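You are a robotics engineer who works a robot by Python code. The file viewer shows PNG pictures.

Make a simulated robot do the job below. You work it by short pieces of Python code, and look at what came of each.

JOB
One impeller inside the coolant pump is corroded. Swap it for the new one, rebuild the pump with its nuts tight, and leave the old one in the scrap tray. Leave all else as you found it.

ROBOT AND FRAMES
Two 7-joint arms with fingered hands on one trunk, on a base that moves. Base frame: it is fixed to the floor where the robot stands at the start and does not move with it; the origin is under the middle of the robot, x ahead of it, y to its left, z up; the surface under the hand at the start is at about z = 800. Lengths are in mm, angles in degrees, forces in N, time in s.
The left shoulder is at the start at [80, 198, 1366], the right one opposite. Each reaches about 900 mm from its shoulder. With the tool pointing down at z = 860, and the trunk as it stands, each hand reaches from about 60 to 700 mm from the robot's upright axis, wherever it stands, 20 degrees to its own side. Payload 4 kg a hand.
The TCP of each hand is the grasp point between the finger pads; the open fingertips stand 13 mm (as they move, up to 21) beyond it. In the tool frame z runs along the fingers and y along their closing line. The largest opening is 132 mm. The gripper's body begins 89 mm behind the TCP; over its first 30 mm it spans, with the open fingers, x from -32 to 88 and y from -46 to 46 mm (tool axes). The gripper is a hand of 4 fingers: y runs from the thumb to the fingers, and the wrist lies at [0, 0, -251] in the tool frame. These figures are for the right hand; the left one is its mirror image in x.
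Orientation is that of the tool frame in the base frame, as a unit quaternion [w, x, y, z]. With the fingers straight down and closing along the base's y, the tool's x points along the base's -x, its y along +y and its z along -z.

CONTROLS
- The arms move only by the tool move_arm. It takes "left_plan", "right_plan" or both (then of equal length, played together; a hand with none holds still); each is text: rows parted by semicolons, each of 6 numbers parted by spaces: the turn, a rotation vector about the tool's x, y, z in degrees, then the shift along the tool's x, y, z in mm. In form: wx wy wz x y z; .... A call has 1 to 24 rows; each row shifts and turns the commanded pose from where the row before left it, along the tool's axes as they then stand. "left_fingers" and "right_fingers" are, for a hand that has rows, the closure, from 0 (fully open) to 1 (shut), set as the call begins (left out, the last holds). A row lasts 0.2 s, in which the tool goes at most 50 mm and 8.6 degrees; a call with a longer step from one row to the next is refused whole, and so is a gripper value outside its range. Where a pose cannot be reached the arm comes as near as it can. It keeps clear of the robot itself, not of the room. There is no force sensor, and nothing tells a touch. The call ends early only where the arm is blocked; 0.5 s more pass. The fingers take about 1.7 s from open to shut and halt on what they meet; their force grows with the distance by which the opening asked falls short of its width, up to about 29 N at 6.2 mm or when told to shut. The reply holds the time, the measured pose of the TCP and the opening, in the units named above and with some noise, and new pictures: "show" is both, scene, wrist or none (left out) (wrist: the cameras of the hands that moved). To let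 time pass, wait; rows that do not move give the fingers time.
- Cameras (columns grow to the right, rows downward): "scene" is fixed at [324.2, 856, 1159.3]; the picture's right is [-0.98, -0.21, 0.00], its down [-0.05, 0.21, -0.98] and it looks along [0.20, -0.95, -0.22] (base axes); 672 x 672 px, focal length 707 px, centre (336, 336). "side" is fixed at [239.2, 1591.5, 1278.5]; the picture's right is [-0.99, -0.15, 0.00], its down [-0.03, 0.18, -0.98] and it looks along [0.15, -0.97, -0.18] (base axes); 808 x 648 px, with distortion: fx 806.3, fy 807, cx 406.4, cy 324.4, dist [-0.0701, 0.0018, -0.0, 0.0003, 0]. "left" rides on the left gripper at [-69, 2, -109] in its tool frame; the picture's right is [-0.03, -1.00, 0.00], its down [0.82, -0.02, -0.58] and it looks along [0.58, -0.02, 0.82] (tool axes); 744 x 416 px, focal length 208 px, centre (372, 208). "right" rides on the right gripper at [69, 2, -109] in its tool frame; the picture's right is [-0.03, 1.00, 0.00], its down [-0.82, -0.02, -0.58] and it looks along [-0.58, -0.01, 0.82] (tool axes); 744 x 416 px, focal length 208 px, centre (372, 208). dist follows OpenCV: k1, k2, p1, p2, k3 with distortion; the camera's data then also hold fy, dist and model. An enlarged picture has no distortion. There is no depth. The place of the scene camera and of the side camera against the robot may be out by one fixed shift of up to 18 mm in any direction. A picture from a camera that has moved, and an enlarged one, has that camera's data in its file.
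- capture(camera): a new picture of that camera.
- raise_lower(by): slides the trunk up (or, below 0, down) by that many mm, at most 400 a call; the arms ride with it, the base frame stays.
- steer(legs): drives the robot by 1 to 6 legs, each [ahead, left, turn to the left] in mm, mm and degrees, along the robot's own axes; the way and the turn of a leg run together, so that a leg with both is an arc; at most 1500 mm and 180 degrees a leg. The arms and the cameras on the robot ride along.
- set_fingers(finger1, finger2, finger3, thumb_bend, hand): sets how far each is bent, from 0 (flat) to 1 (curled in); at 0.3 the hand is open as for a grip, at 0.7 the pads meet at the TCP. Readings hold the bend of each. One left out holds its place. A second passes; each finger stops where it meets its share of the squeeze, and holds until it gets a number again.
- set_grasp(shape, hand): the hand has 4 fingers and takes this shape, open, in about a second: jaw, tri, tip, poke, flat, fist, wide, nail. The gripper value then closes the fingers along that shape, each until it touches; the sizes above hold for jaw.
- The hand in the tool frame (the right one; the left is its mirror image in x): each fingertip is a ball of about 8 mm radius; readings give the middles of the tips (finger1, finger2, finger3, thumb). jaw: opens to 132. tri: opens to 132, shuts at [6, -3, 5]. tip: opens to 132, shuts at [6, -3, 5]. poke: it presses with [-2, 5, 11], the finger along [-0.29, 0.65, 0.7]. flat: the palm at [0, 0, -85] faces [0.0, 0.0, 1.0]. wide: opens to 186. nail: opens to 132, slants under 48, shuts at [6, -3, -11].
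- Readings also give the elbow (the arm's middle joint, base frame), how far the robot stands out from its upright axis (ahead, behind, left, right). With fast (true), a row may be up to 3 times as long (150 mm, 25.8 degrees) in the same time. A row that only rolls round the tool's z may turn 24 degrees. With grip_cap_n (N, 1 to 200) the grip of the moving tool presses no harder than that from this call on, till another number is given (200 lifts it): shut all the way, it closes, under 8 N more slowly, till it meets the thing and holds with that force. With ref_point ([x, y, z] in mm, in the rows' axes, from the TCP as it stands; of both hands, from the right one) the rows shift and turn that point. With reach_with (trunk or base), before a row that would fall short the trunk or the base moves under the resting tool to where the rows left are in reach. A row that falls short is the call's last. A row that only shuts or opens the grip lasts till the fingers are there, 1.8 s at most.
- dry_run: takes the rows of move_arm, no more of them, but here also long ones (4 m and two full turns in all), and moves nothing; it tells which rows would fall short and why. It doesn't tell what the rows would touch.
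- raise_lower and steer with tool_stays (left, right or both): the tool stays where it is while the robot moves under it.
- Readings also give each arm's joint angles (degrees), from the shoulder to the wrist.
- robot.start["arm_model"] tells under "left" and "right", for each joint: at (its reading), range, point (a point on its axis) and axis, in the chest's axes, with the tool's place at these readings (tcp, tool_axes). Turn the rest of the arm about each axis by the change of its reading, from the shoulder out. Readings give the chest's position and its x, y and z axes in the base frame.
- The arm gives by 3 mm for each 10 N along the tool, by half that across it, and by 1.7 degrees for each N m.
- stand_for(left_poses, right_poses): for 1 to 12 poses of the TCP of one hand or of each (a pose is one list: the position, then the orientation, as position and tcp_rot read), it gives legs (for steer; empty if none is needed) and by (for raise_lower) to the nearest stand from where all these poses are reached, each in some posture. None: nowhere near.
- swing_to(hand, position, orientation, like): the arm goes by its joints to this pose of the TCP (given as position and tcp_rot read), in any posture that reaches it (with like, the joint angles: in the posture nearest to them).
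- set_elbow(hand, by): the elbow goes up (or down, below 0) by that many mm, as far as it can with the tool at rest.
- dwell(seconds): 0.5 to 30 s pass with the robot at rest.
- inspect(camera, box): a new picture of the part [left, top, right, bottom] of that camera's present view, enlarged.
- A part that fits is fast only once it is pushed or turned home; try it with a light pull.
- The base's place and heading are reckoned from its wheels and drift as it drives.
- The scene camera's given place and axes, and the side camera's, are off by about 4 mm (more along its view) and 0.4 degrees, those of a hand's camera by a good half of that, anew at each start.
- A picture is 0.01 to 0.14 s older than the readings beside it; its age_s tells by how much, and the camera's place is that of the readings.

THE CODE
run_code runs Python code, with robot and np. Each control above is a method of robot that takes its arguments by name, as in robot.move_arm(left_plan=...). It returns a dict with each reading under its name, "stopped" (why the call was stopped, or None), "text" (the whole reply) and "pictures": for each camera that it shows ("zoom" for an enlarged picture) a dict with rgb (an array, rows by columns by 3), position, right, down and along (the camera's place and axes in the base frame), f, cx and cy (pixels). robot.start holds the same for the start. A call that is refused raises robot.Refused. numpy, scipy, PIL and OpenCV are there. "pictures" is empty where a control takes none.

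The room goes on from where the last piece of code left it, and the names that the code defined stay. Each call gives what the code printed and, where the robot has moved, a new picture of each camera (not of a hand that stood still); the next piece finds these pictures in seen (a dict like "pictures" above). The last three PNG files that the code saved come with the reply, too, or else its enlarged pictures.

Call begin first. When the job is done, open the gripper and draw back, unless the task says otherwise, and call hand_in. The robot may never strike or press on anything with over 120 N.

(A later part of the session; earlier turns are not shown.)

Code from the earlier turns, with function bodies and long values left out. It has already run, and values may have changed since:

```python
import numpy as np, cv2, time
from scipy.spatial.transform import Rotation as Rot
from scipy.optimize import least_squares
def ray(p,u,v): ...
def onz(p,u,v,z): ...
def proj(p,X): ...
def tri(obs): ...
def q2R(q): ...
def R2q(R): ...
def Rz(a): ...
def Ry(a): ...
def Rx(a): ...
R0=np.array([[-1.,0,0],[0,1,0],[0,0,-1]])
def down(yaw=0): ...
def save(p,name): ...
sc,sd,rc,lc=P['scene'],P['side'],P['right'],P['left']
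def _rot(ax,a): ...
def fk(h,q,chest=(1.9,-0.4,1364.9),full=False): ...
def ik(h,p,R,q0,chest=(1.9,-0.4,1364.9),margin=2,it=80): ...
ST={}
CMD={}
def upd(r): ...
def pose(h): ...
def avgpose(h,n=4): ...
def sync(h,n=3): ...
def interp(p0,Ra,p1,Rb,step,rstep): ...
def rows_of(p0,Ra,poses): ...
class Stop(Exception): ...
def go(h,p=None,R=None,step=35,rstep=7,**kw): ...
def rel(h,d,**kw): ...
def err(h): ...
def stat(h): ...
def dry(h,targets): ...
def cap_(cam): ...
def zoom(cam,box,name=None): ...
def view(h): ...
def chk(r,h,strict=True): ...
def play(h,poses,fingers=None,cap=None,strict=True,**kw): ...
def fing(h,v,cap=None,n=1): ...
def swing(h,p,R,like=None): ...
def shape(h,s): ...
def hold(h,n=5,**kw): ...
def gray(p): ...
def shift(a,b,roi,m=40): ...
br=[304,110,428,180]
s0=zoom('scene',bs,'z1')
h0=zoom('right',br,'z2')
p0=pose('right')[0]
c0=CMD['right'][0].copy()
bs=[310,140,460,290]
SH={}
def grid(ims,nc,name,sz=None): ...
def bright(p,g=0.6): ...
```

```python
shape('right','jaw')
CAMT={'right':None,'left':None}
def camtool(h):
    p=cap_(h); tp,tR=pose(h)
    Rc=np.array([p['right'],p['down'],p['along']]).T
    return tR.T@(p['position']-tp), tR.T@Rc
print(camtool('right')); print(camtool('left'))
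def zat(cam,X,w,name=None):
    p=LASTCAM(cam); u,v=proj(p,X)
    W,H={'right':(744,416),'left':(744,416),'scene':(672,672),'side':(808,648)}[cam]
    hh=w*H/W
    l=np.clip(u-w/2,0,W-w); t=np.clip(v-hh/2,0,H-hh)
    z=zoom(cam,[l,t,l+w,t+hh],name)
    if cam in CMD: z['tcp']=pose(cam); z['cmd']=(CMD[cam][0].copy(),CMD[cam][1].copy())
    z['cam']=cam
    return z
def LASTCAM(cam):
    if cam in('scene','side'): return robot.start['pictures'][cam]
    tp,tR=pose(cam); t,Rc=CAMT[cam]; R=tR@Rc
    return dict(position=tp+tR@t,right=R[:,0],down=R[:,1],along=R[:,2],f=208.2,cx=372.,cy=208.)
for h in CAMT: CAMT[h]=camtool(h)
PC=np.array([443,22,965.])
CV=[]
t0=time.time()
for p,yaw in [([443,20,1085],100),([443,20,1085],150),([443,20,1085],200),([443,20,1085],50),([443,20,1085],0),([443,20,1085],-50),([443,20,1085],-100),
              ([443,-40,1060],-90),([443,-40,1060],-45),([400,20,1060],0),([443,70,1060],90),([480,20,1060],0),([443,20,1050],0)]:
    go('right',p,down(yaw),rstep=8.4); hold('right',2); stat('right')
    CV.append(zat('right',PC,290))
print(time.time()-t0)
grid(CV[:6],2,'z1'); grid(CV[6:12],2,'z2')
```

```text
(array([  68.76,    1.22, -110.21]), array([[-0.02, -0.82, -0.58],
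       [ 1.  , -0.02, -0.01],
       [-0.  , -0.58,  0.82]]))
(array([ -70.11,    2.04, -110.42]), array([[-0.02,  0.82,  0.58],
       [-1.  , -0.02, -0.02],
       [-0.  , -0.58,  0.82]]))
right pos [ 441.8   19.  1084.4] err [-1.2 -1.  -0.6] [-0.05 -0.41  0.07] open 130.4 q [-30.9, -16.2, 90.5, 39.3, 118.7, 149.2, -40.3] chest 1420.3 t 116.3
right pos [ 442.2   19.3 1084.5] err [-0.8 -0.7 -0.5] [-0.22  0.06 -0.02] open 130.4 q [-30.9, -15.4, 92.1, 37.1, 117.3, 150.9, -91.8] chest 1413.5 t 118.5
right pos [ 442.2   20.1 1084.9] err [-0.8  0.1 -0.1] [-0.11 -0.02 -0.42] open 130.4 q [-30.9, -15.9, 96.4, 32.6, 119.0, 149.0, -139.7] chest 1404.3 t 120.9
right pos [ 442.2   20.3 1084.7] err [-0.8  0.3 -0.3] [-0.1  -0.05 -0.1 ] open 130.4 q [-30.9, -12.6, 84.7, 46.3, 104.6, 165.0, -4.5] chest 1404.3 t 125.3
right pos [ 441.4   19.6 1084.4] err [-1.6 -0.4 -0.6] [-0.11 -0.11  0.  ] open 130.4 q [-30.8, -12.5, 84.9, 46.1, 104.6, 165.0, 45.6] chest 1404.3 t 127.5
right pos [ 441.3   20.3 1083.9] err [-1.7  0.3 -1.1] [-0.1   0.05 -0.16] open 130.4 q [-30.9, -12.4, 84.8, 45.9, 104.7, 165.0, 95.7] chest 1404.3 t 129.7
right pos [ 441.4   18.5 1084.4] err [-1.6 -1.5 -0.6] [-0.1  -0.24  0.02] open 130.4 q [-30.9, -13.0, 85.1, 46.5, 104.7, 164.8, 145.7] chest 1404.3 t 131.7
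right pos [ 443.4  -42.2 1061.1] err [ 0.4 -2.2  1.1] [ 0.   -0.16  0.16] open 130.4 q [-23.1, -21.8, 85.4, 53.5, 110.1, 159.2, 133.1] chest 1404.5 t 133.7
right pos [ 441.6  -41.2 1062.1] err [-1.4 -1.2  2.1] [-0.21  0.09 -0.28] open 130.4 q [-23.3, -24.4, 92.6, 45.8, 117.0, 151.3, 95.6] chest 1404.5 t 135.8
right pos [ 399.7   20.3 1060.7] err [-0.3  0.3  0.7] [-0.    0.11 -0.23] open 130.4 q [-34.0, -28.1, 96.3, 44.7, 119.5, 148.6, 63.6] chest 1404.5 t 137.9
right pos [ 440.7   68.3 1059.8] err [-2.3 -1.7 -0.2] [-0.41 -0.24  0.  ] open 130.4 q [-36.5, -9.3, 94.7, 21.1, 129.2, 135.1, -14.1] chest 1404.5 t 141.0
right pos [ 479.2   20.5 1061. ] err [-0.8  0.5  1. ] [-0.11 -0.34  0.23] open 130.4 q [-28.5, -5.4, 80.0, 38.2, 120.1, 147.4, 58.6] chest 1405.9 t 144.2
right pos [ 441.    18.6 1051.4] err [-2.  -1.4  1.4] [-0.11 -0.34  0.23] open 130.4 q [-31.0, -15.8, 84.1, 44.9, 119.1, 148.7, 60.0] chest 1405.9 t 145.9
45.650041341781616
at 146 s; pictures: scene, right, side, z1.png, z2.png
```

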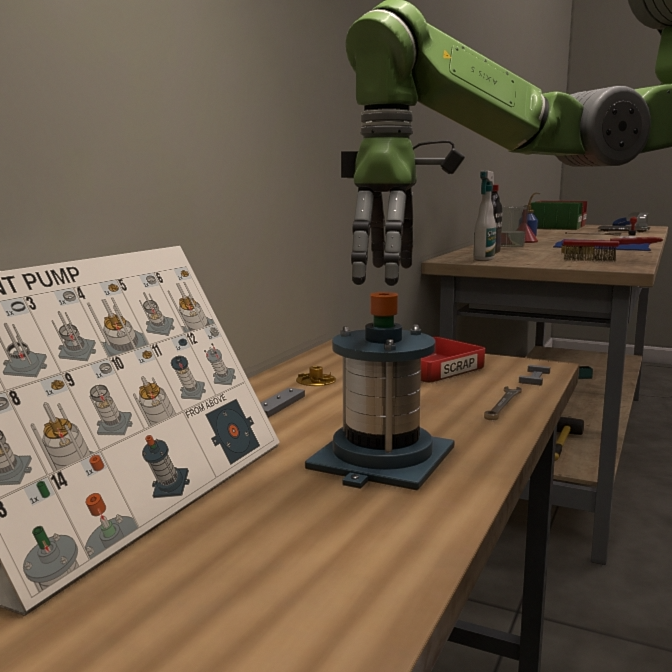

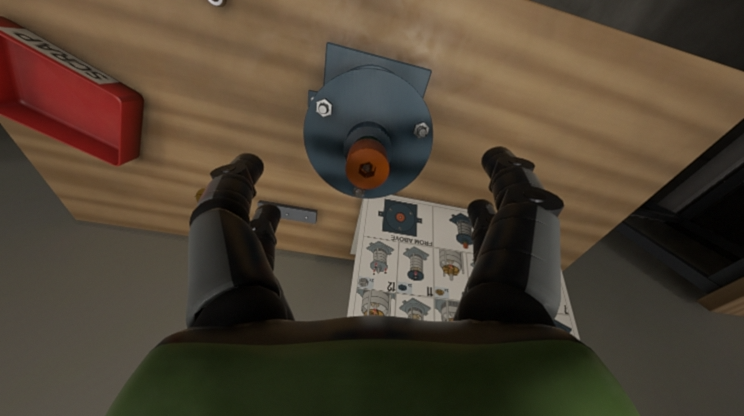

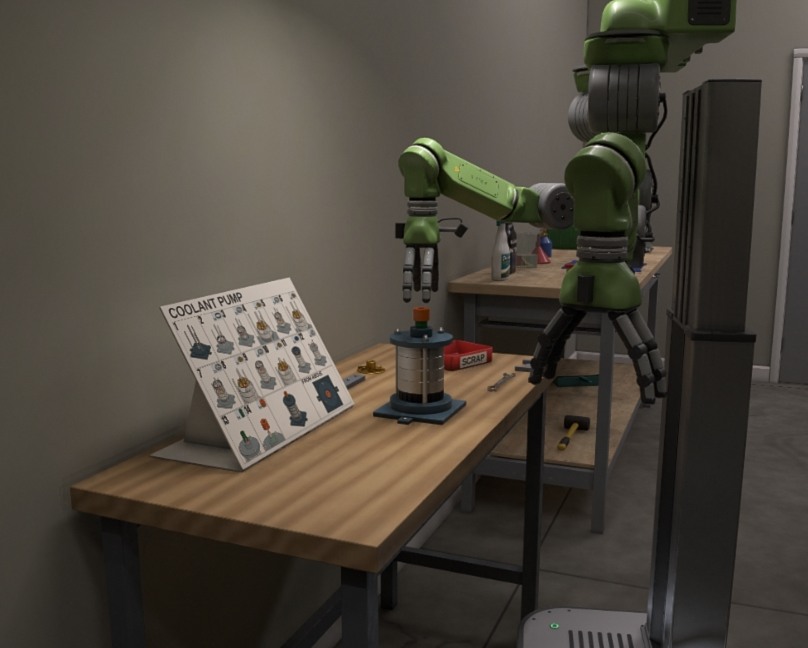

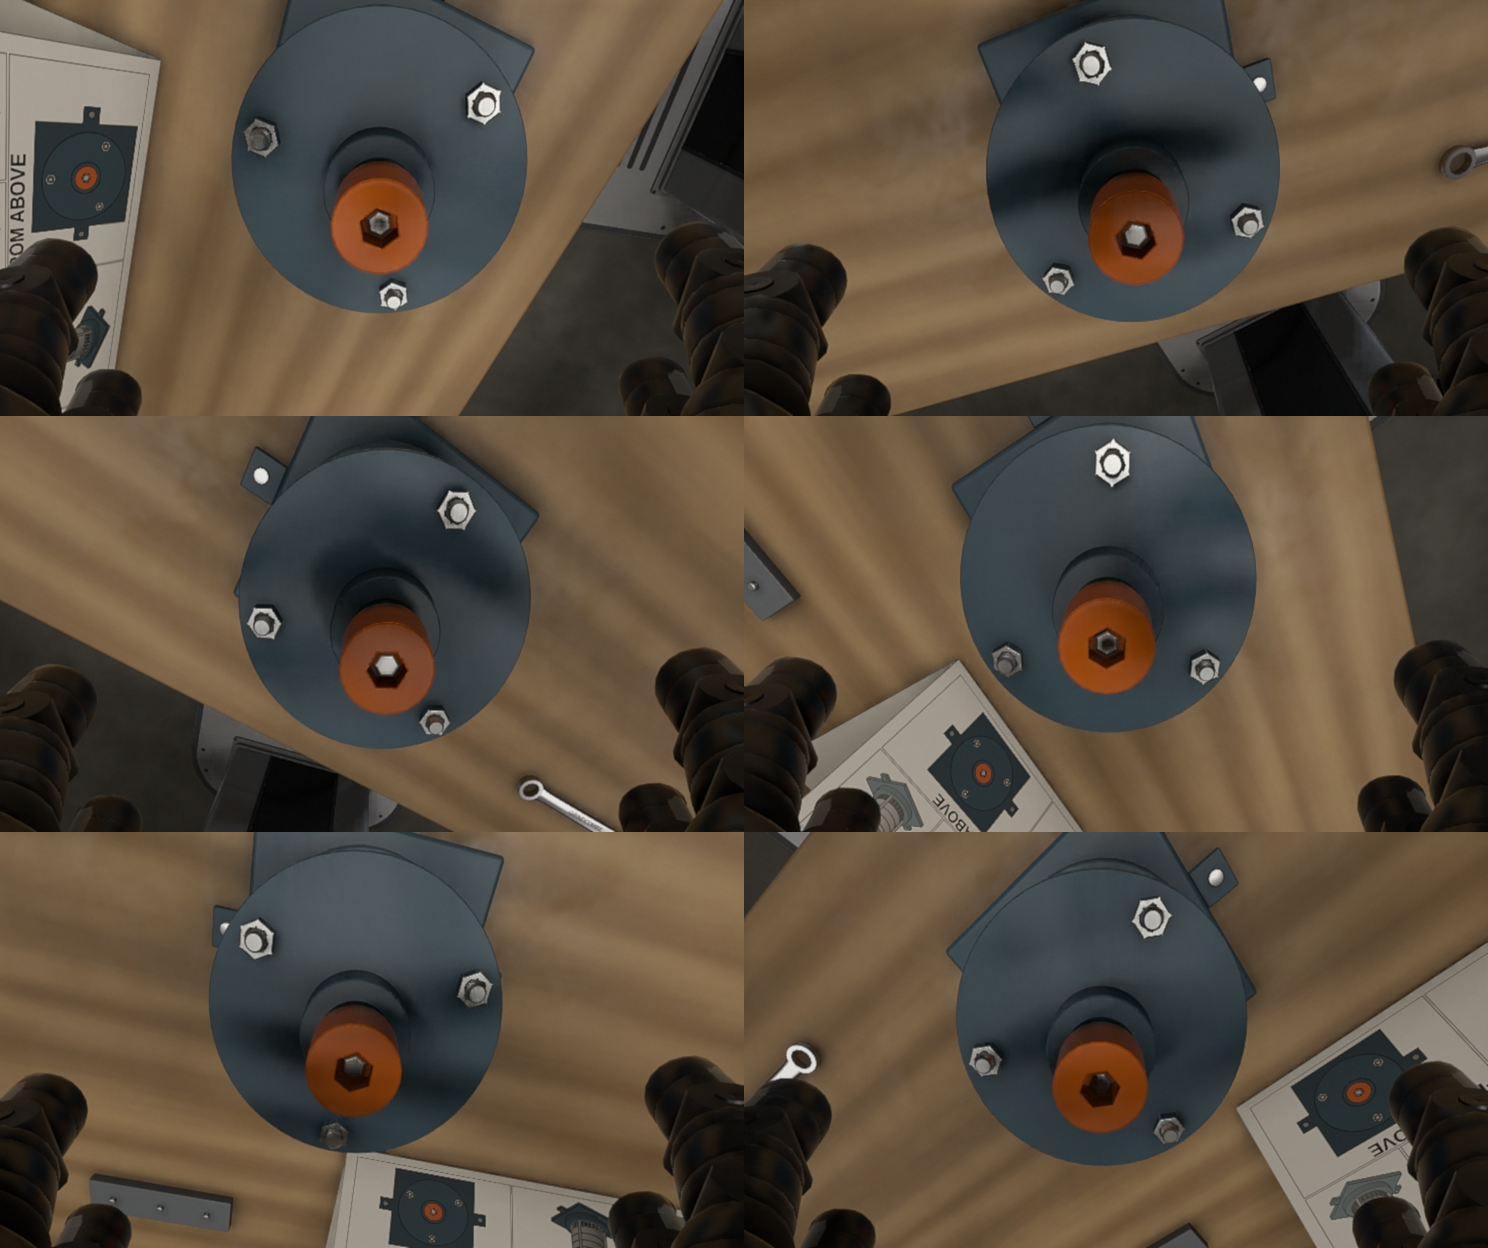

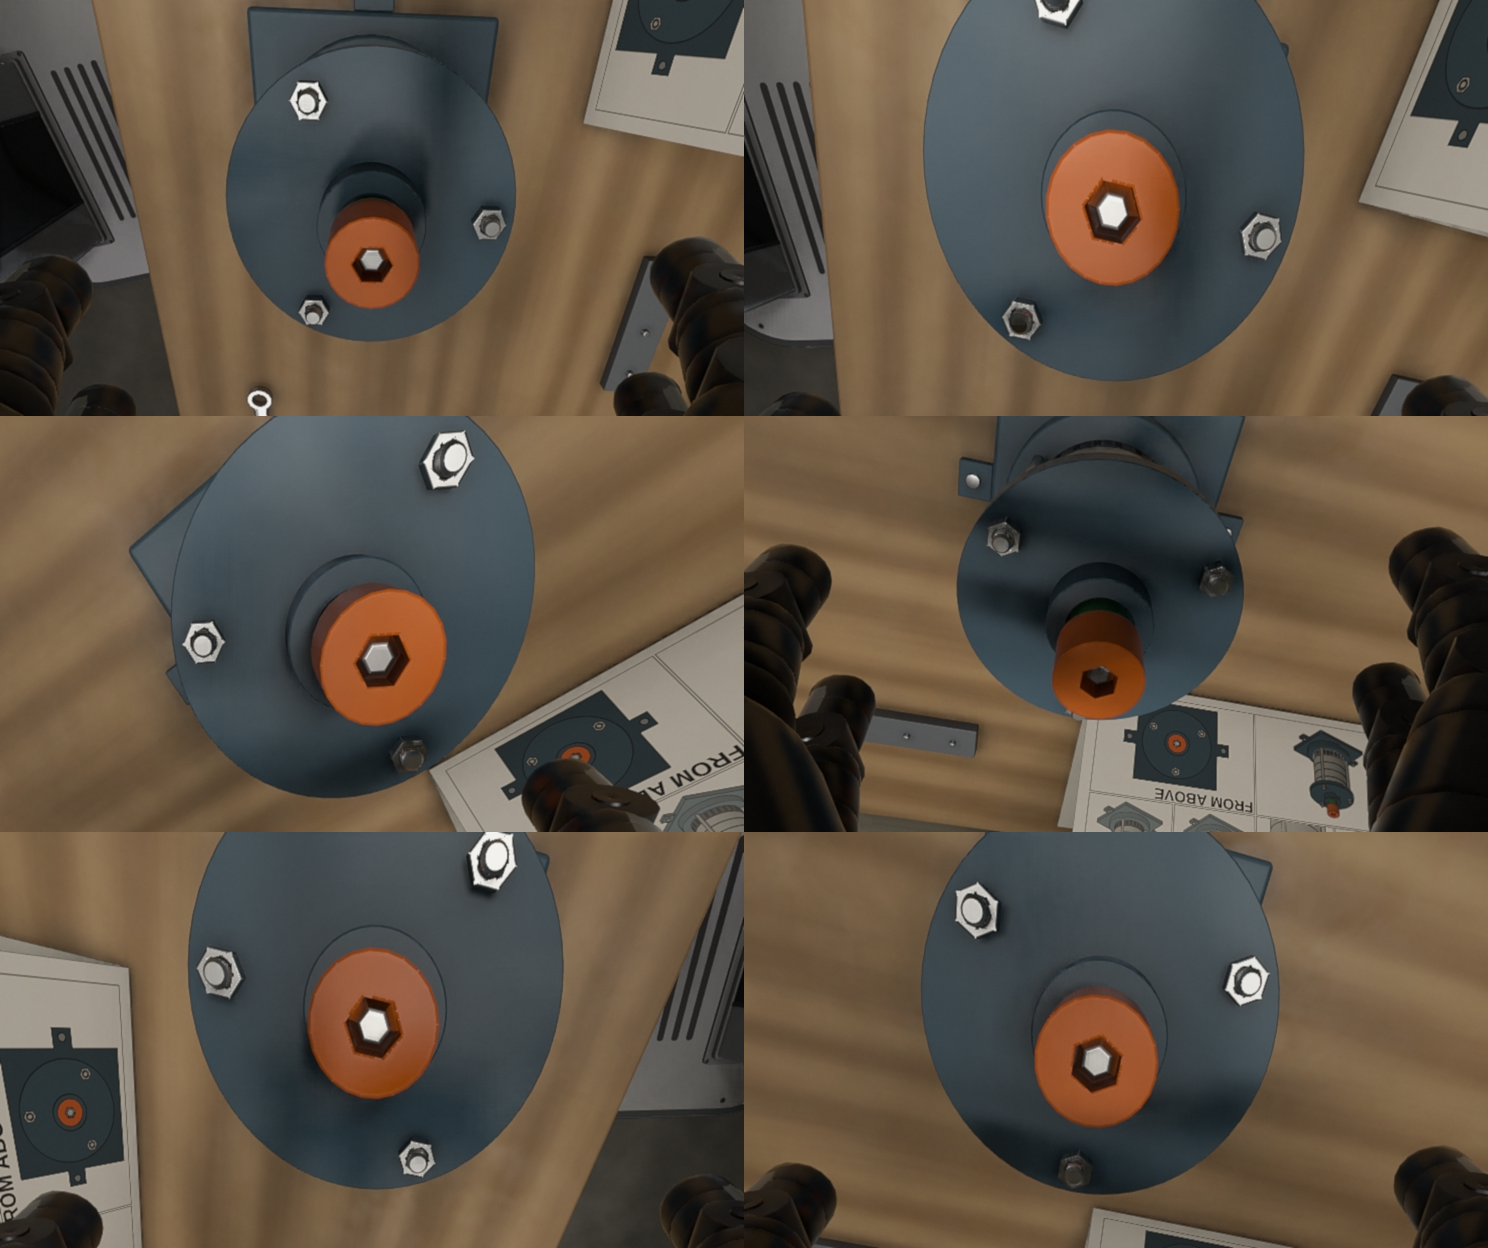

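```python
for z in CV:
    tp,tR=z['tcp']; cp,cR=z['cmd']; Rc=np.array([z['right'],z['down'],z['along']]).T
    print(tR.T@(z['position']-tp), cR.T@(z['position']-cp), np.degrees(Rot.from_matrix((cR.T@Rc)@CAMT['right'][1].T).as_rotvec()), z['f'],z['cx'],z['cy'])
```

```text
[  69.92    1.97 -109.07] [  70.48    4.   -108.6 ] [ 0.42 -0.03  0.07] 534.2 374.6 379.9
[  68.37    2.22 -109.42] [  67.91    2.82 -109.  ] [-0.18 -0.09 -0.01] 534.2 379.7 385.0
[  68.73    3.24 -107.92] [  68.02    3.16 -107.8 ] [-0.12 -0.32  0.42] 534.2 374.6 390.2
[  70.44    1.22 -108.14] [  70.63    2.35 -107.9 ] [ 0.16 -0.17  0.02] 534.2 369.4 382.5
[  68.48    1.18 -108.74] [  70.3    1.  -108. ] [ 0.14 -0.14  0.11] 534.2 364.3 382.5
[  68.01    0.76 -108.46] [  69.42    0.03 -107.3 ] [ 0.19 -0.28  0.13] 534.2 364.3 387.6
[  68.45    1.21 -109.17] [  66.81   -0.61 -108.5 ] [-0.17 -0.23  0.07] 534.2 369.4 395.3
[  68.9   -0.8 -107.7] [  66.7   -0.9 -108.8] [-0.15 -0.19 -0.08] 534.2 377.1 533.6
[  69.78    1.73 -107.71] [  70.07    0.64 -109.7 ] [ 0.21 -0.31  0.25] 534.2 241.2 500.5
[  68.22    1.03 -109.16] [  68.3    1.6 -110. ] [-0.06  0.02  0.19] 534.2 364.3 269.6
[  69.38    0.93 -109.72] [  70.3    3.7 -110. ] [0.31 0.03 0.1 ] 534.2 379.7 500.5
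[  69.55    0.36 -107.52] [  71.     0.8 -108.1] [ 0.05 -0.47 -0.12] 534.2 369.4 472.2
[  69.84    2.36 -108.63] [  72.5    0.9 -109.6] [ 0.12 -0.41 -0.13] 534.2 361.7 356.8
at 146 s; pictures: none, as the robot has not moved
```

```python
lib5=r'''
from scipy.ndimage import map_coordinates, gaussian_filter
def mkcam(z,pos,R):
    d=dict(z); d['position']=np.array(pos,float); d['right']=R[:,0]; d['down']=R[:,1]; d['along']=R[:,2]; return d
def camR(z): return Rot.from_matrix(np.array([z['right'],z['down'],z['along']]).T).as_matrix()
def rv(v): return Rot.from_rotvec(np.radians(v)).as_matrix()
def circ(c,r,n=72,a0=0,a1=360,R=None):
    a=np.radians(np.linspace(a0,a1,n,endpoint=False)+ (a1-a0)/n/2)
    P=np.stack([r*np.cos(a),r*np.sin(a),0*a],1); T=np.stack([-np.sin(a),np.cos(a),0*a],1)
    if R is not None: P=P@R.T; T=T@R.T
    return P+np.array(c,float),T
def seg(a,b,n=10,m=0.1):
    a=np.array(a,float);b=np.array(b,float); t=np.linspace(m,1-m,n)[:,None]
    return a+(b-a)*t, np.tile((b-a)/np.linalg.norm(b-a),(n,1))
def cat(*prims): return np.vstack([p[0] for p in prims]),np.vstack([p[1] for p in prims])
def hexa(c,af,ang,n=6,m=0.2):
    r=af/2/np.cos(np.pi/6); V_=[np.array(c,float)+r*np.array([np.cos(np.radians(ang+30+60*i)),np.sin(np.radians(ang+30+60*i)),0]) for i in range(7)]
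    return cat(*[seg(V_[i],V_[i+1],n,m) for i in range(6)])
def smooth(z,s=0.8):
    k='_sm%g'%s
    if k not in z: z[k]=np.stack([gaussian_filter((z['rgb'][...,c]/255.)**0.7*255,s) for c in range(3)])
    return z[k]
def edges(z,P,T,w=6,thr=2.0,s=0.8):
    uv=proj(z,P); t=proj(z,P+0.05*T)-uv; t/=np.linalg.norm(t,axis=1)[:,None]+1e-12; n=np.stack([t[:,1],-t[:,0]],1)
    im=smooth(z,s); H,W=im.shape[1:]; ss=np.arange(-w-1,w+1.01,0.5)
    prof=0
    for o in(-1.5,0,1.5):
        X=uv[:,None,:]+n[:,None,:]*ss[None,:,None]+t[:,None,:]*o-0.5
        prof=prof+np.stack([map_coordinates(im[c],[X[...,1],X[...,0]],order=1,mode='nearest') for c in range(3)],-1)/3
    g=np.linalg.norm(prof[:,2:]-prof[:,:-2],axis=-1); sg=ss[1:-1]
    gw=g*np.exp(-0.5*(sg/(1.2*w))**2)
    i=np.clip(gw.argmax(1),1,g.shape[1]-2); k=np.arange(len(i))
    a,b,c=g[k,i-1],g[k,i],g[k,i+1]; den=a-2*b+c
    off=sg[i]+0.5*np.clip(np.where(np.abs(den)>1e-9,0.5*(a-c)/np.where(np.abs(den)>1e-9,den,1),0),-1,1)
    E=uv+n*off[:,None]
    ok=(b>thr)&(b>=a)&(b>=c)&(E[:,0]>3)&(E[:,0]<W-3)&(E[:,1]>3)&(E[:,1]<H-3)
    return E,n,ok,b
def over(z,prims,name=None,pts=None,g=0.7,scale=1,cols=((0,255,0),(255,0,255),(0,255,255),(255,255,0),(255,80,80))):
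    im=np.ascontiguousarray(bright(z,g))
    if scale!=1: im=cv2.resize(im,None,fx=scale,fy=scale,interpolation=cv2.INTER_CUBIC)
    for j,pr in enumerate(prims):
        P=pr[0] if isinstance(pr,tuple) else np.atleast_2d(pr)
        for u,v in proj(z,P):
            if abs(u)<5000 and abs(v)<5000: cv2.circle(im,(int((u*scale-0.5)*16),int((v*scale-0.5)*16)),14,cols[j%len(cols)],-1,cv2.LINE_AA,4)
    if name: save(im,name)
    return im
def bright(p,g=0.6):
    a=p['rgb'] if isinstance(p,dict) else p
    return (255*(a/255.)**g).astype(np.uint8)
def fitmodel(views,model,x0,ws=(10,6,3,2),prior=None,thr=2.0,verbose=True,fs=0.7):
    """model(x,i)->(cam,P,T)"""
    x=np.array(x0,float)
    for w in ws:
        obs=[]
        for i in range(len(views)):
            z,P,T=model(x,i)
            smooth(views[i]); z['_sm0.8']=views[i]['_sm0.8']
            obs.append(edges(z,P,T,w,thr))
        def res(x):
            o=[]
            for i,(E,n,ok,b) in enumerate(obs):
                z,P,T=model(x,i); o.append((((proj(z,P)-E)*n).sum(1))[ok])
            if prior is not None: o.append(prior(x))
            return np.concatenate(o)
        s=least_squares(res,x,loss='cauchy' if w<=6 else 'soft_l1',f_scale=max(fs,w/5),x_scale=1.0,diff_step=None,max_nfev=40); x=s.x
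    r=res(x)
    if verbose: print('fit n',len(r),'of',sum(len(o[2]) for o in obs),'med',round(float(np.median(np.abs(r))),2),'inl',round(float((np.abs(r)<1).mean()),2))
    return x
'''
open('lib5.py','w').write(lib5); exec(lib5)
OBS=[dict(C=(260,139),B=(485,105),A=(394,300),S=(380,223),K=(160,60)),
dict(C=(346,65),B=(504,224),A=(313,284),S=(392,236)),
dict(C=(458,96),A=(262,211),B=(436,311),S=(386,249)),
dict(B=(369,49),C=(262,246),A=(463,256),S=(362,225),K=(216,243)),
dict(B=(254,110),A=(477,160),C=(333,307),S=(353,234)),
dict(A=(409,87),B=(239,231),C=(426,303),S=(356,251),K=(493,276)),
dict(A=(306,103),C=(491,226),B=(313,316),S=(372,259),K=(584,123)),
dict(C=(520,238),B=(277,322),S=(368,211),K=(615,203)),
dict(A=(455,42),B=(202,227),C=(409,339),S=(378,243)),
dict(B=(258,127),A=(474,166)),
dict(C=(215,139),B=(495,24),A=(418,331),S=(375,194),K=(129,135)),
dict(B=(229,79),A=(504,149),C=(330,341),S=(353,230))]
# nominal mount from means
tn=np.mean([z['tcp'][1].T@(z['position']-z['tcp'][0]) for z in CV],0); Rn=Rot.from_matrix(np.array([z['tcp'][1].T@camR(z) for z in CV])).mean().as_matrix()
tn=np.array([69,1.6,-108.8]); print(Rn)
offp=np.mean([z['tcp'][0]-z['cmd'][0] for z in CV],0); offR=Rot.from_matrix(np.array([z['tcp'][1]@z['cmd'][1].T for z in CV])).mean(); print(offp,np.degrees(offR.as_rotvec()))
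def tcpest(z):
    R2=camR(z)@Rn.T; R=Rot.from_matrix(np.array([z['tcp'][1],R2,offR.as_matrix()@z['cmd'][1]])).mean().as_matrix()
    return (z['tcp'][0]+(z['position']-R@tn)+z['cmd'][0]+offp)/3,R
TE=[tcpest(z) for z in CV]
names='ABCSK'; X0=dict(A=[425,75,977],B=[405,-5,977],C=[495,8,977],S=[443,22,1008],K=[587,0,803])
def camof(x,i,base):
    d=x[base+6*i:base+6*i+6]; p,R=TE[i]; R=rv(d[3:])@R; p=p+d[:3]
    return mkcam(CV[i],p+R@(tn+x[:3]),R@rv(x[3:6])@Rn)
def res(x):
    o=[]
    for i,ob in enumerate(OBS):
        c=camof(x,i,21)
        for k,uv in ob.items():
            j=names.index(k); o+=list((proj(c,x[6+3*j:9+3*j])-np.array(uv)-0.5)/1.0)
        d=x[21+6*i:27+6*i]; o+=list(d[:3]/0.45)+list(d[3:]/0.08)
    o+=list(x[:3]/2.5)+list(x[3:6]/0.3)
    return np.array(o)
x0=np.r_[np.zeros(6),np.ravel([X0[k] for k in names]),np.zeros(72)]
s=least_squares(res,x0); xb=s.x; cov=np.linalg.inv(s.jac.T@s.jac)
print(xb[:6],np.sqrt(np.diag(cov))[:6]); print(xb[6:21].reshape(5,3)); print(np.sqrt(np.diag(cov))[6:21]); print(np.sqrt(np.mean(s.fun**2)))
print(xb[21:].reshape(-1,6))
```

```text
[[-0.03 -0.82 -0.58]
 [ 1.   -0.02 -0.01]
 [-0.   -0.58  0.82]]
[-1.15 -0.66  0.18] [-0.13 -0.12 -0.04]
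[ 0.07  0.02  0.    0.08 -0.11  0.16] [0.5  0.35 2.5  0.07 0.12 0.21]
[[ 426.6    64.88  963.97]
 [ 405.63  -22.67  963.96]
 [ 492.02    2.47  962.06]
 [ 441.26   14.9  1005.32]
 [ 582.86    0.77  802.46]]
[0.27 0.32 2.77 0.27 0.29 2.77 0.34 0.27 2.79 0.18 0.17 2.68 1.45 0.62 4.56]
0.7059196327425954
[[ 0.11  0.27  0.09  0.01  0.02 -0.02]
 [ 0.17 -0.18  0.14 -0.02  0.02 -0.03]
 [-0.21  0.3  -0.07  0.03  0.   -0.01]
 [-0.1   0.    0.15 -0.04 -0.01  0.02]
 [ 0.21 -0.01 -0.07  0.    0.   -0.01]
 [ 0.1   0.24 -0.29 -0.    0.03  0.02]
 [-0.03  0.25 -0.06  0.02 -0.   -0.02]
 [ 0.12 -0.07  0.07  0.05  0.01  0.05]
 [ 0.21 -0.36  0.17 -0.05 -0.06  0.05]
 [ 0.11  0.17  0.2   0.03 -0.01 -0.04]
 [-0.44 -0.23 -0.41 -0.    0.01 -0.01]
 [-0.25 -0.39  0.08  0.   -0.01 -0.01]]
at 146 s; pictures: none, as the robot has not moved
```

```python
def tilt(yaw,t): return Rz(yaw)@Ry(-t)@R0
path=[([400,-70,1060],tilt(50,15)),([385,-75,1020],tilt(55,35)),([370,-110,960],tilt(60,45)),([385,-75,1020],tilt(55,35)),([443,15,1070],tilt(50,20)),([460,40,1070],tilt(50,-20))]
print(dry('right',path))
for p,R in path[:3]:
    go('right',p,R); hold('right',2); stat('right')
    CV.append(zat('right',[441,15,940],330))
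grid(CV[-3:],2,'z1')
```

```text
right hand would fall short: row 2, 3, 4 (row 2: joint 5 at its end (1 is at the shoulder); short by 4.0 mm and 2.0 degrees; another posture of the arm reaches the last pose; with reach_with the robot looks for a place from which the rows are in reach)
right fingertips at the last pose, as now bent (base frame): [[391.0, 73.0, 1072.0], [412.0, 99.0, 1060.0], [526.0, 4.0, 1060.0], [504.0, -22.0, 1072.0]]
right pos [ 398.4  -70.6 1061.2] err [-1.6 -0.6  1.2] [-0.12 -0.01 -0.14] open 130.4 q [-15.5, -52.3, 90.5, 79.7, 139.7, 132.9, 9.8] chest 1404.4 t 148.8
right pos [ 383.2  -74.5 1021.3] err [-1.8  0.5  1.3] [-0.32 -0.04 -0.16] open 130.4 q [-1.0, -31.0, 29.2, 124.7, 165.0, 123.3, 3.6] chest 1406.6 t 151.2
EXTRA right hand out of reach, approached as far as the arm can : row 1 (row 1: joint 5 at its end (1 is at the shoulder); short by 20.0 mm and 3.0 degrees)
STOPPED right hand out of reach, approached as far as the arm can
Traceback (most recent call last):
  File "code18", line 6, in <module>
    go('right',p,R); hold('right',2); stat('right')
    ~~^^^^^^^^^^^^^
Stop: right hand out of reach, approached as far as the arm can
at 152 s; pictures: scene, right, side, 234_zoom.png, 237_zoom.png
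```

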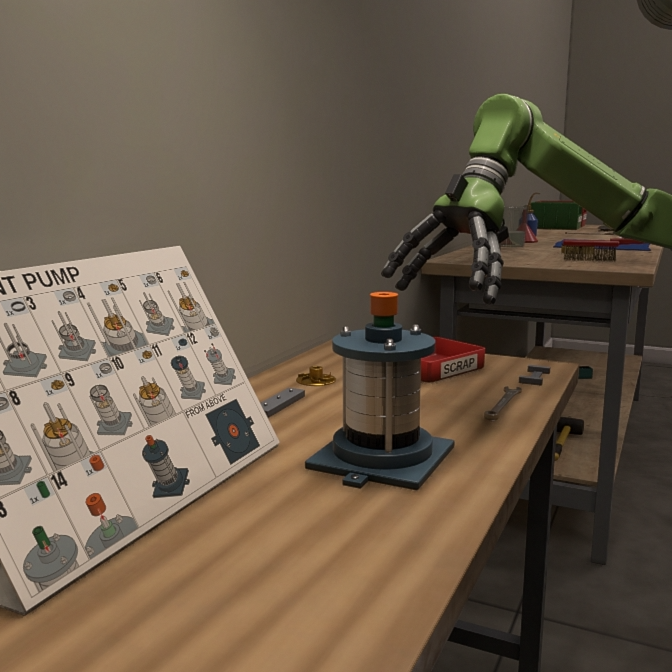

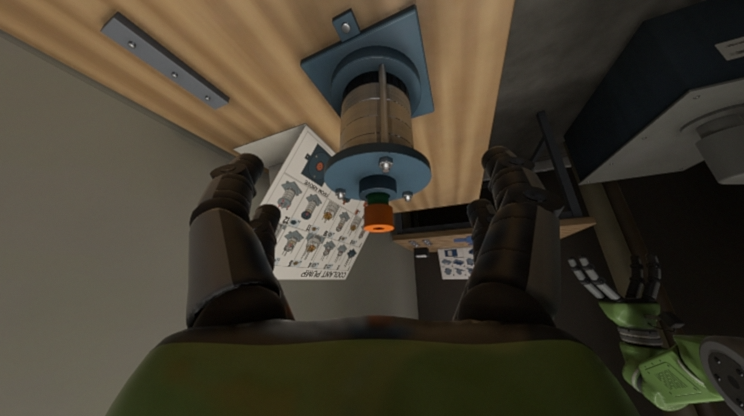

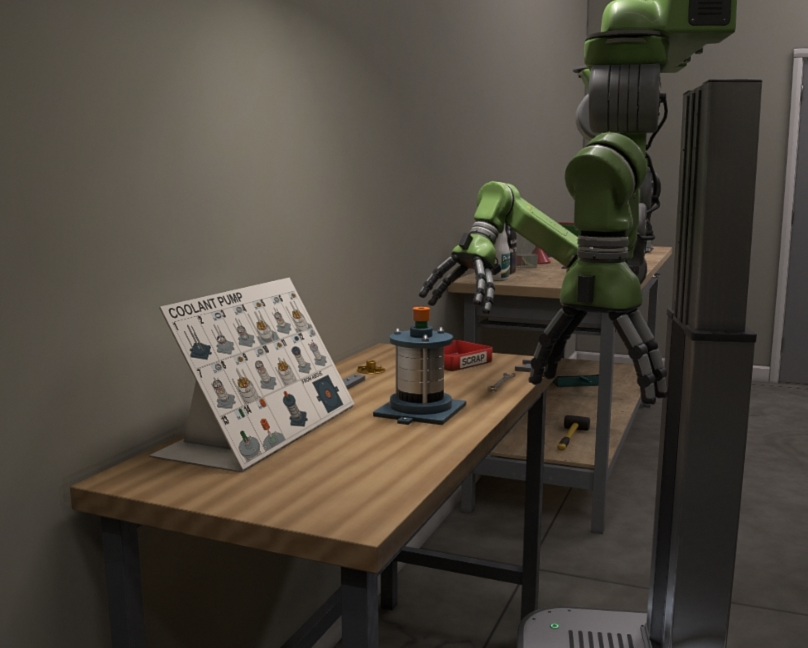

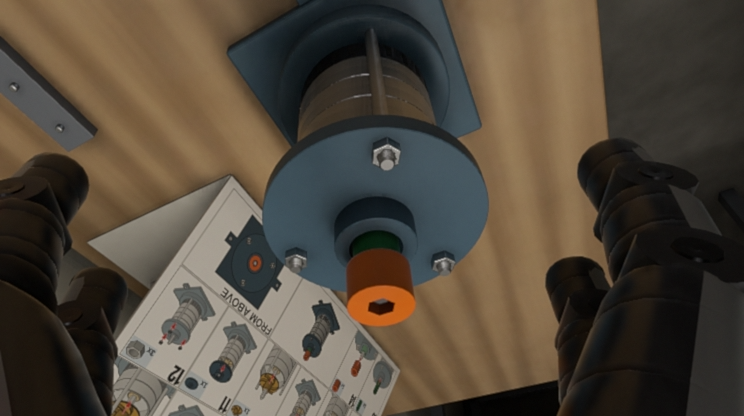

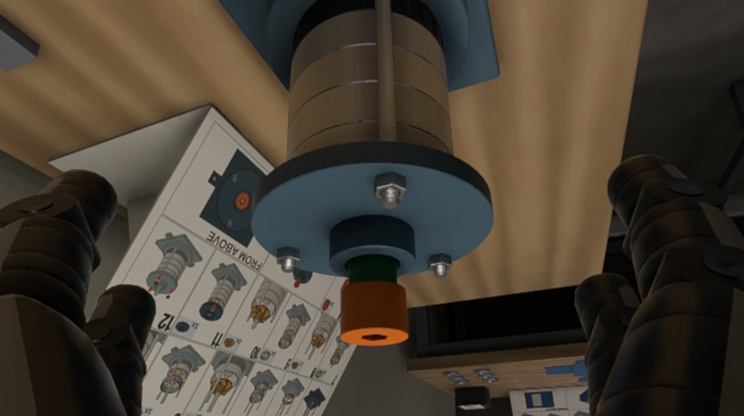

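```python
def safe(h,path,**kw):
    t=dry(h,path)
    if not t.startswith('every'): print(t); raise Stop('dry')
    for p,R in path: go(h,p,R,**kw)
safe('right',[([400,-70,1060],tilt(50,15)),([430,-60,1060],down(20))]); stat('right')
print(len(CV))
OBS+= [dict(),dict(B=(387,164),C=(296,264),A=(446,270),K=(231,175)),dict(B=(390,201),C=(288,267),A=(441,273),K=(211,104))]
TE=[tcpest(z) for z in CV]
x0=np.r_[xb,np.zeros(18)]
s=least_squares(res,x0); xb=s.x; cov=np.linalg.inv(s.jac.T@s.jac)
print(xb[:6],np.sqrt(np.diag(cov))[:6]); print(xb[6:21].reshape(5,3)); print(np.sqrt(np.mean(s.fun**2)))
ZS=zoom('scene',[300,285,460,445]); ZS2=zoom('scene',[328,285,440,397],'z2')
c=camof(xb,14,21)
C0=xb[15:17]
prims=[circ([*C0,950],62),circ([*C0,938],62),circ([*C0,965],21),circ([*C0,1005],15)]
grid([over(camof(xb,i,21),prims) for i in (4,6,13,14)],2,'z1')
```

```text
right pos [ 430.   -60.9 1059.8] err [ 0.  -0.9 -0.2] [-0.4   0.28  0.04] open 130.4 q [-21.3, -26.0, 84.8, 59.3, 104.4, 165.1, 15.7] chest 1405.6 t 155.5
15
[-0.42  0.04 -2.35  0.08 -0.03  0.2 ] [0.42 0.34 1.67 0.07 0.09 0.16]
[[ 426.69   64.71  967.1 ]
 [ 405.78  -22.44  967.36]
 [ 491.7     2.51  965.64]
 [ 441.26   14.9  1008.58]
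 [ 583.4     0.56  803.35]]
0.6948061516382411
at 156 s; pictures: scene, right, side, z2.png, z1.png
```

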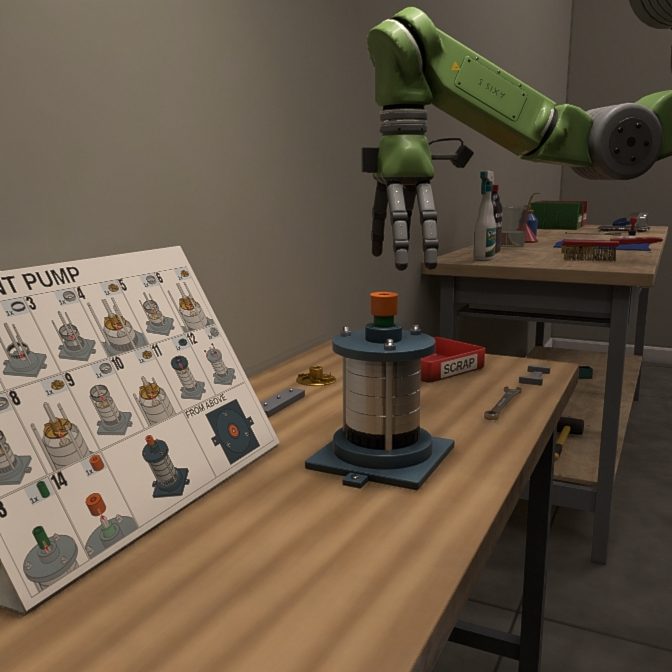

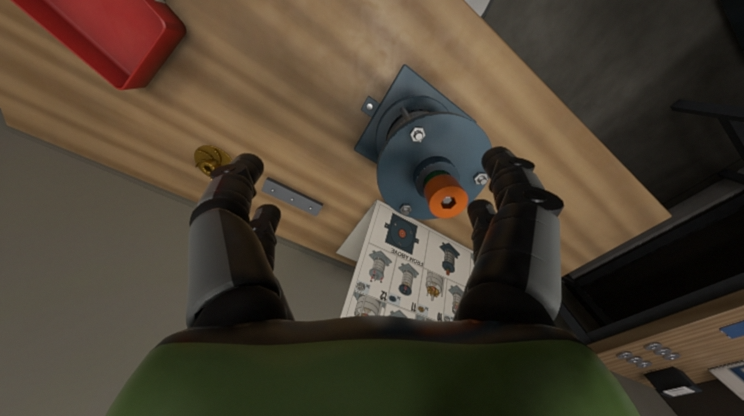

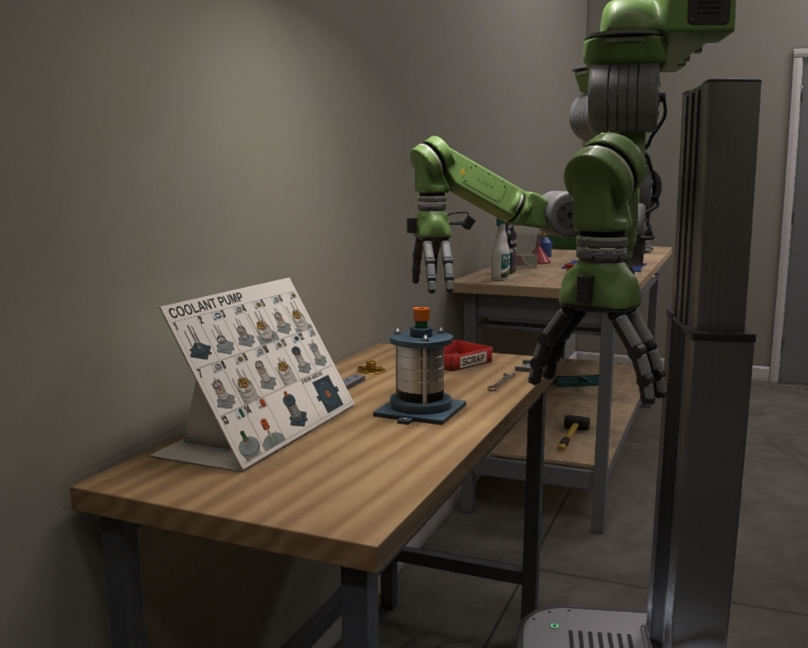

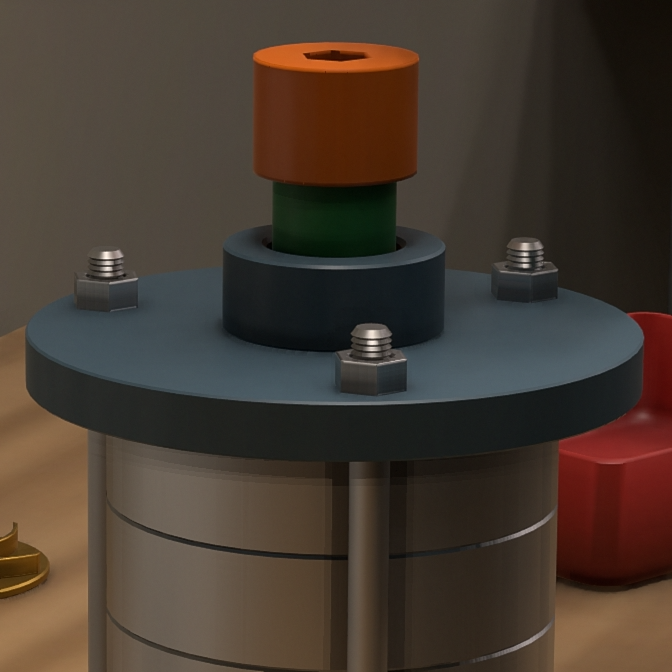

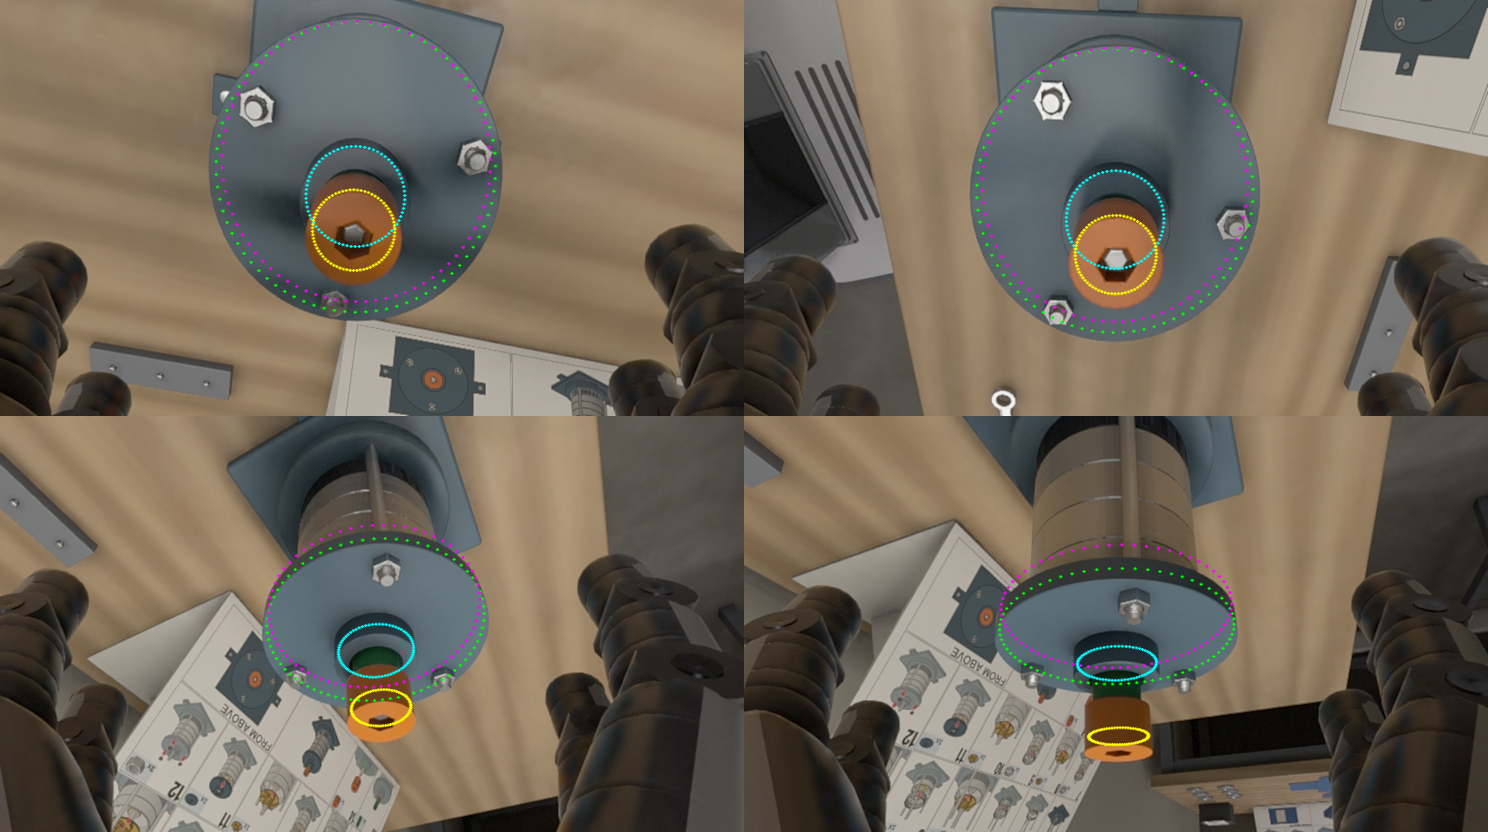

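```python
# params: 0-5 handeye; 6,7 cover centre; 8 z; 9 r; 10,11 coupling centre; 12 z; 13 r; 14-16 nutA xy,ang;17-19;20-22; 23 nut top z; 24 af; then views
def nutang(i,k):  # coarse search
    best=[]
    for a in range(0,60,3):
        sc_=0
        for j in range(12):
            c=camof(xb,j,21); c['_sm0.8']=smooth(CV[j]); P,T=hexa([*xb[6+3*k:8+3*k],960.5],13,a)
            E,n,ok,b=edges(c,P,T,1.5,0); sc_+=np.minimum(b,25).sum()
        best.append((sc_,a))
    return max(best)[1]
angs=[nutang(0,k) for k in range(3)]; print(angs)
NB=25
def model(x,i):
    c=camof(x,i,NB)
    pr=[circ([x[6],x[7],x[8]],x[9],90),circ([x[10],x[11],x[12]],x[13],40)]
    for k in range(3): pr.append(hexa([x[14+3*k],x[15+3*k],x[23]],x[24],x[16+3*k],3))
    return (c,*cat(*pr))
x0=np.r_[xb[:6],441.3,14.9,954.5,63,441.3,14.9,1013,16.5,xb[6:8],angs[0],xb[9:11],angs[1],xb[12:14],angs[2],960.5,13,xb[21:]]
def prior(x):
    d=x[NB:].reshape(-1,6)
    return np.r_[(d[:,:3]/0.45).ravel(),(d[:,3:]/0.08).ravel(),x[:3]/2.5,x[3:6]/0.3]*0.5
t0=time.time(); xe=fitmodel(CV,model,x0,ws=(6,3,2),prior=prior); print(time.time()-t0)
print(xe[:NB]); print(xe[NB:].reshape(-1,6))
grid([over(model(xe,i)[0],[model(xe,i)[1]]) for i in (4,7,13,14)],2,'z1')
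```

```text
[18, 15, 15]
fit n 2363 of 2760 med 0.18 inl 0.97
35.52945137023926
[  -0.41   -0.11   -0.78    0.01   -0.03    0.21  441.51   14.78  955.48   63.4   441.46   14.8  1012.32   16.88  426.97   64.5    16.46  405.69
  -22.65   16.44  491.74    2.49   16.77  961.3    12.42]
[[ 0.08  0.31  0.27 -0.07 -0.02 -0.04]
 [ 0.18  0.15  0.15 -0.12 -0.02 -0.01]
 [-0.33  0.12 -0.05  0.01  0.07 -0.14]
 [-0.13  0.09 -0.12 -0.11 -0.04  0.04]
 [ 0.33 -0.32  0.5   0.04  0.02 -0.01]
 [ 0.37  0.21  0.1   0.03 -0.01  0.01]
 [-0.08  0.09  0.16  0.05 -0.09  0.01]
 [ 0.25  0.05 -0.51 -0.05 -0.07  0.05]
 [ 0.15 -0.18  0.23 -0.12  0.01 -0.11]
 [ 0.15  0.21  0.    0.01  0.04 -0.03]
 [-0.47 -0.76 -0.3   0.05 -0.04 -0.02]
 [-0.32 -0.62  0.04 -0.06 -0.13  0.07]
 [-0.14 -0.16 -0.   -0.   -0.03  0.06]
 [-0.28  0.1  -0.54  0.05 -0.07 -0.01]
 [ 0.11  0.   -0.14 -0.06  0.06  0.05]]
at 156 s; pictures: z1.png
```

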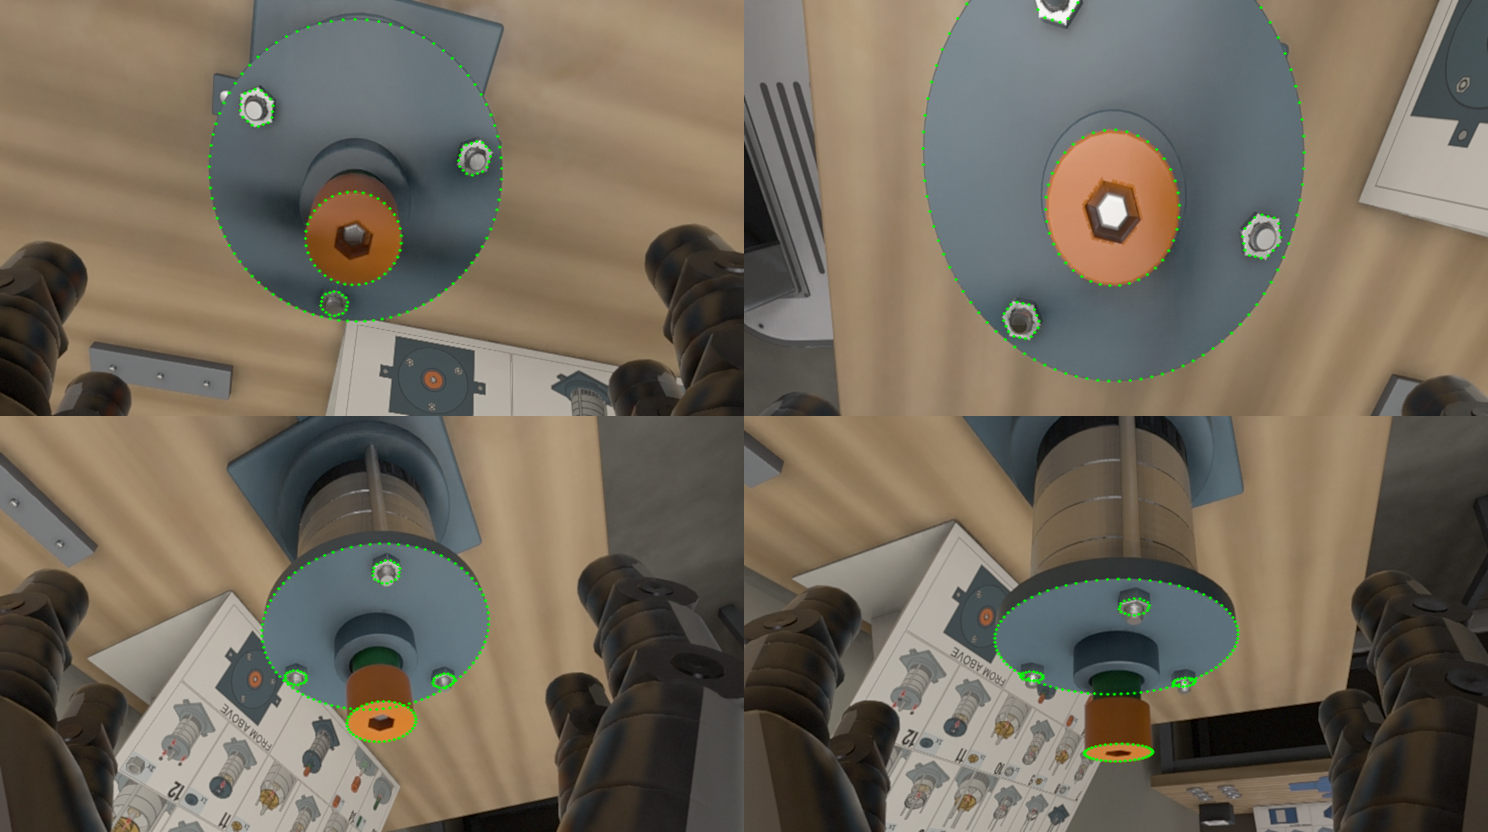

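```python
HE={'right':(tn+xe[:3], rv(xe[3:6])@Rn)}
PC=np.array([441.5,14.8]); NUT={k:PC+51.85*np.array([np.cos(np.radians(a)),np.sin(np.radians(a))]) for k,a in dict(A=106.3,B=226.3,C=-13.7).items()}
print(NUT)
# scene cam: points in ZS2
pts=[([*NUT['A'],967],(371.5,326.5)),([*NUT['B'],967],(525,240.5)),([*NUT['C'],967],(106,249.5)),([*PC,1012.3],(336,56))]
def sccam(z,x): return mkcam(z,z['position']+x[:3],rv(x[3:6])@camR(z))
def rs(x):
    c=sccam(ZS2,x); o=[]
    for X,uv in pts: o+=list((proj(c,X)-uv)/2)
    o+=list(proj(sccam(sc,x),xb[18:21])-(278.3,445))
    return np.r_[o,x[:3]/10,x[3:]/0.4]
xs=least_squares(rs,np.zeros(6)).x; print(xs,rs(xs))
ZS3=zoom('scene',[295,345,465,515])
def stack(x):
    zc,rb,zb,th,rch,z1,pit,zcb=x
    return [circ([*PC,955.5],63.4,60,-10,190),circ([*PC,955.5-th],63.4,40,20,170),circ([*PC,zb],rb,30,20,170),circ([*PC,955.5],rb,30,20,170),circ([*PC,1012.3],16.9,30),circ([*PC,zcb],16.9,20,20,170)]+[circ([*PC,z1-pit*i],rch,40,30,165) for i in range(4)]
xx=[955.5,22.8,972.5,11,47,919.5,24,987]
grid([over(sccam(ZS2,xs),stack(xx)),over(sccam(ZS3,xs),stack(xx))],2,'z1')
```

```text
{'A': array([426.95,  64.57]), 'B': array([405.68, -22.69]), 'C': array([491.87,   2.52])}
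[-0.36  4.86 -9.43 -0.02 -0.27 -0.12] [ 0.31  0.56  0.42  0.67 -0.84  0.52 -0.11 -1.16  0.65 -1.75 -0.04  0.49 -0.94 -0.04 -0.68 -0.29]
at 156 s; pictures: z1.png
```

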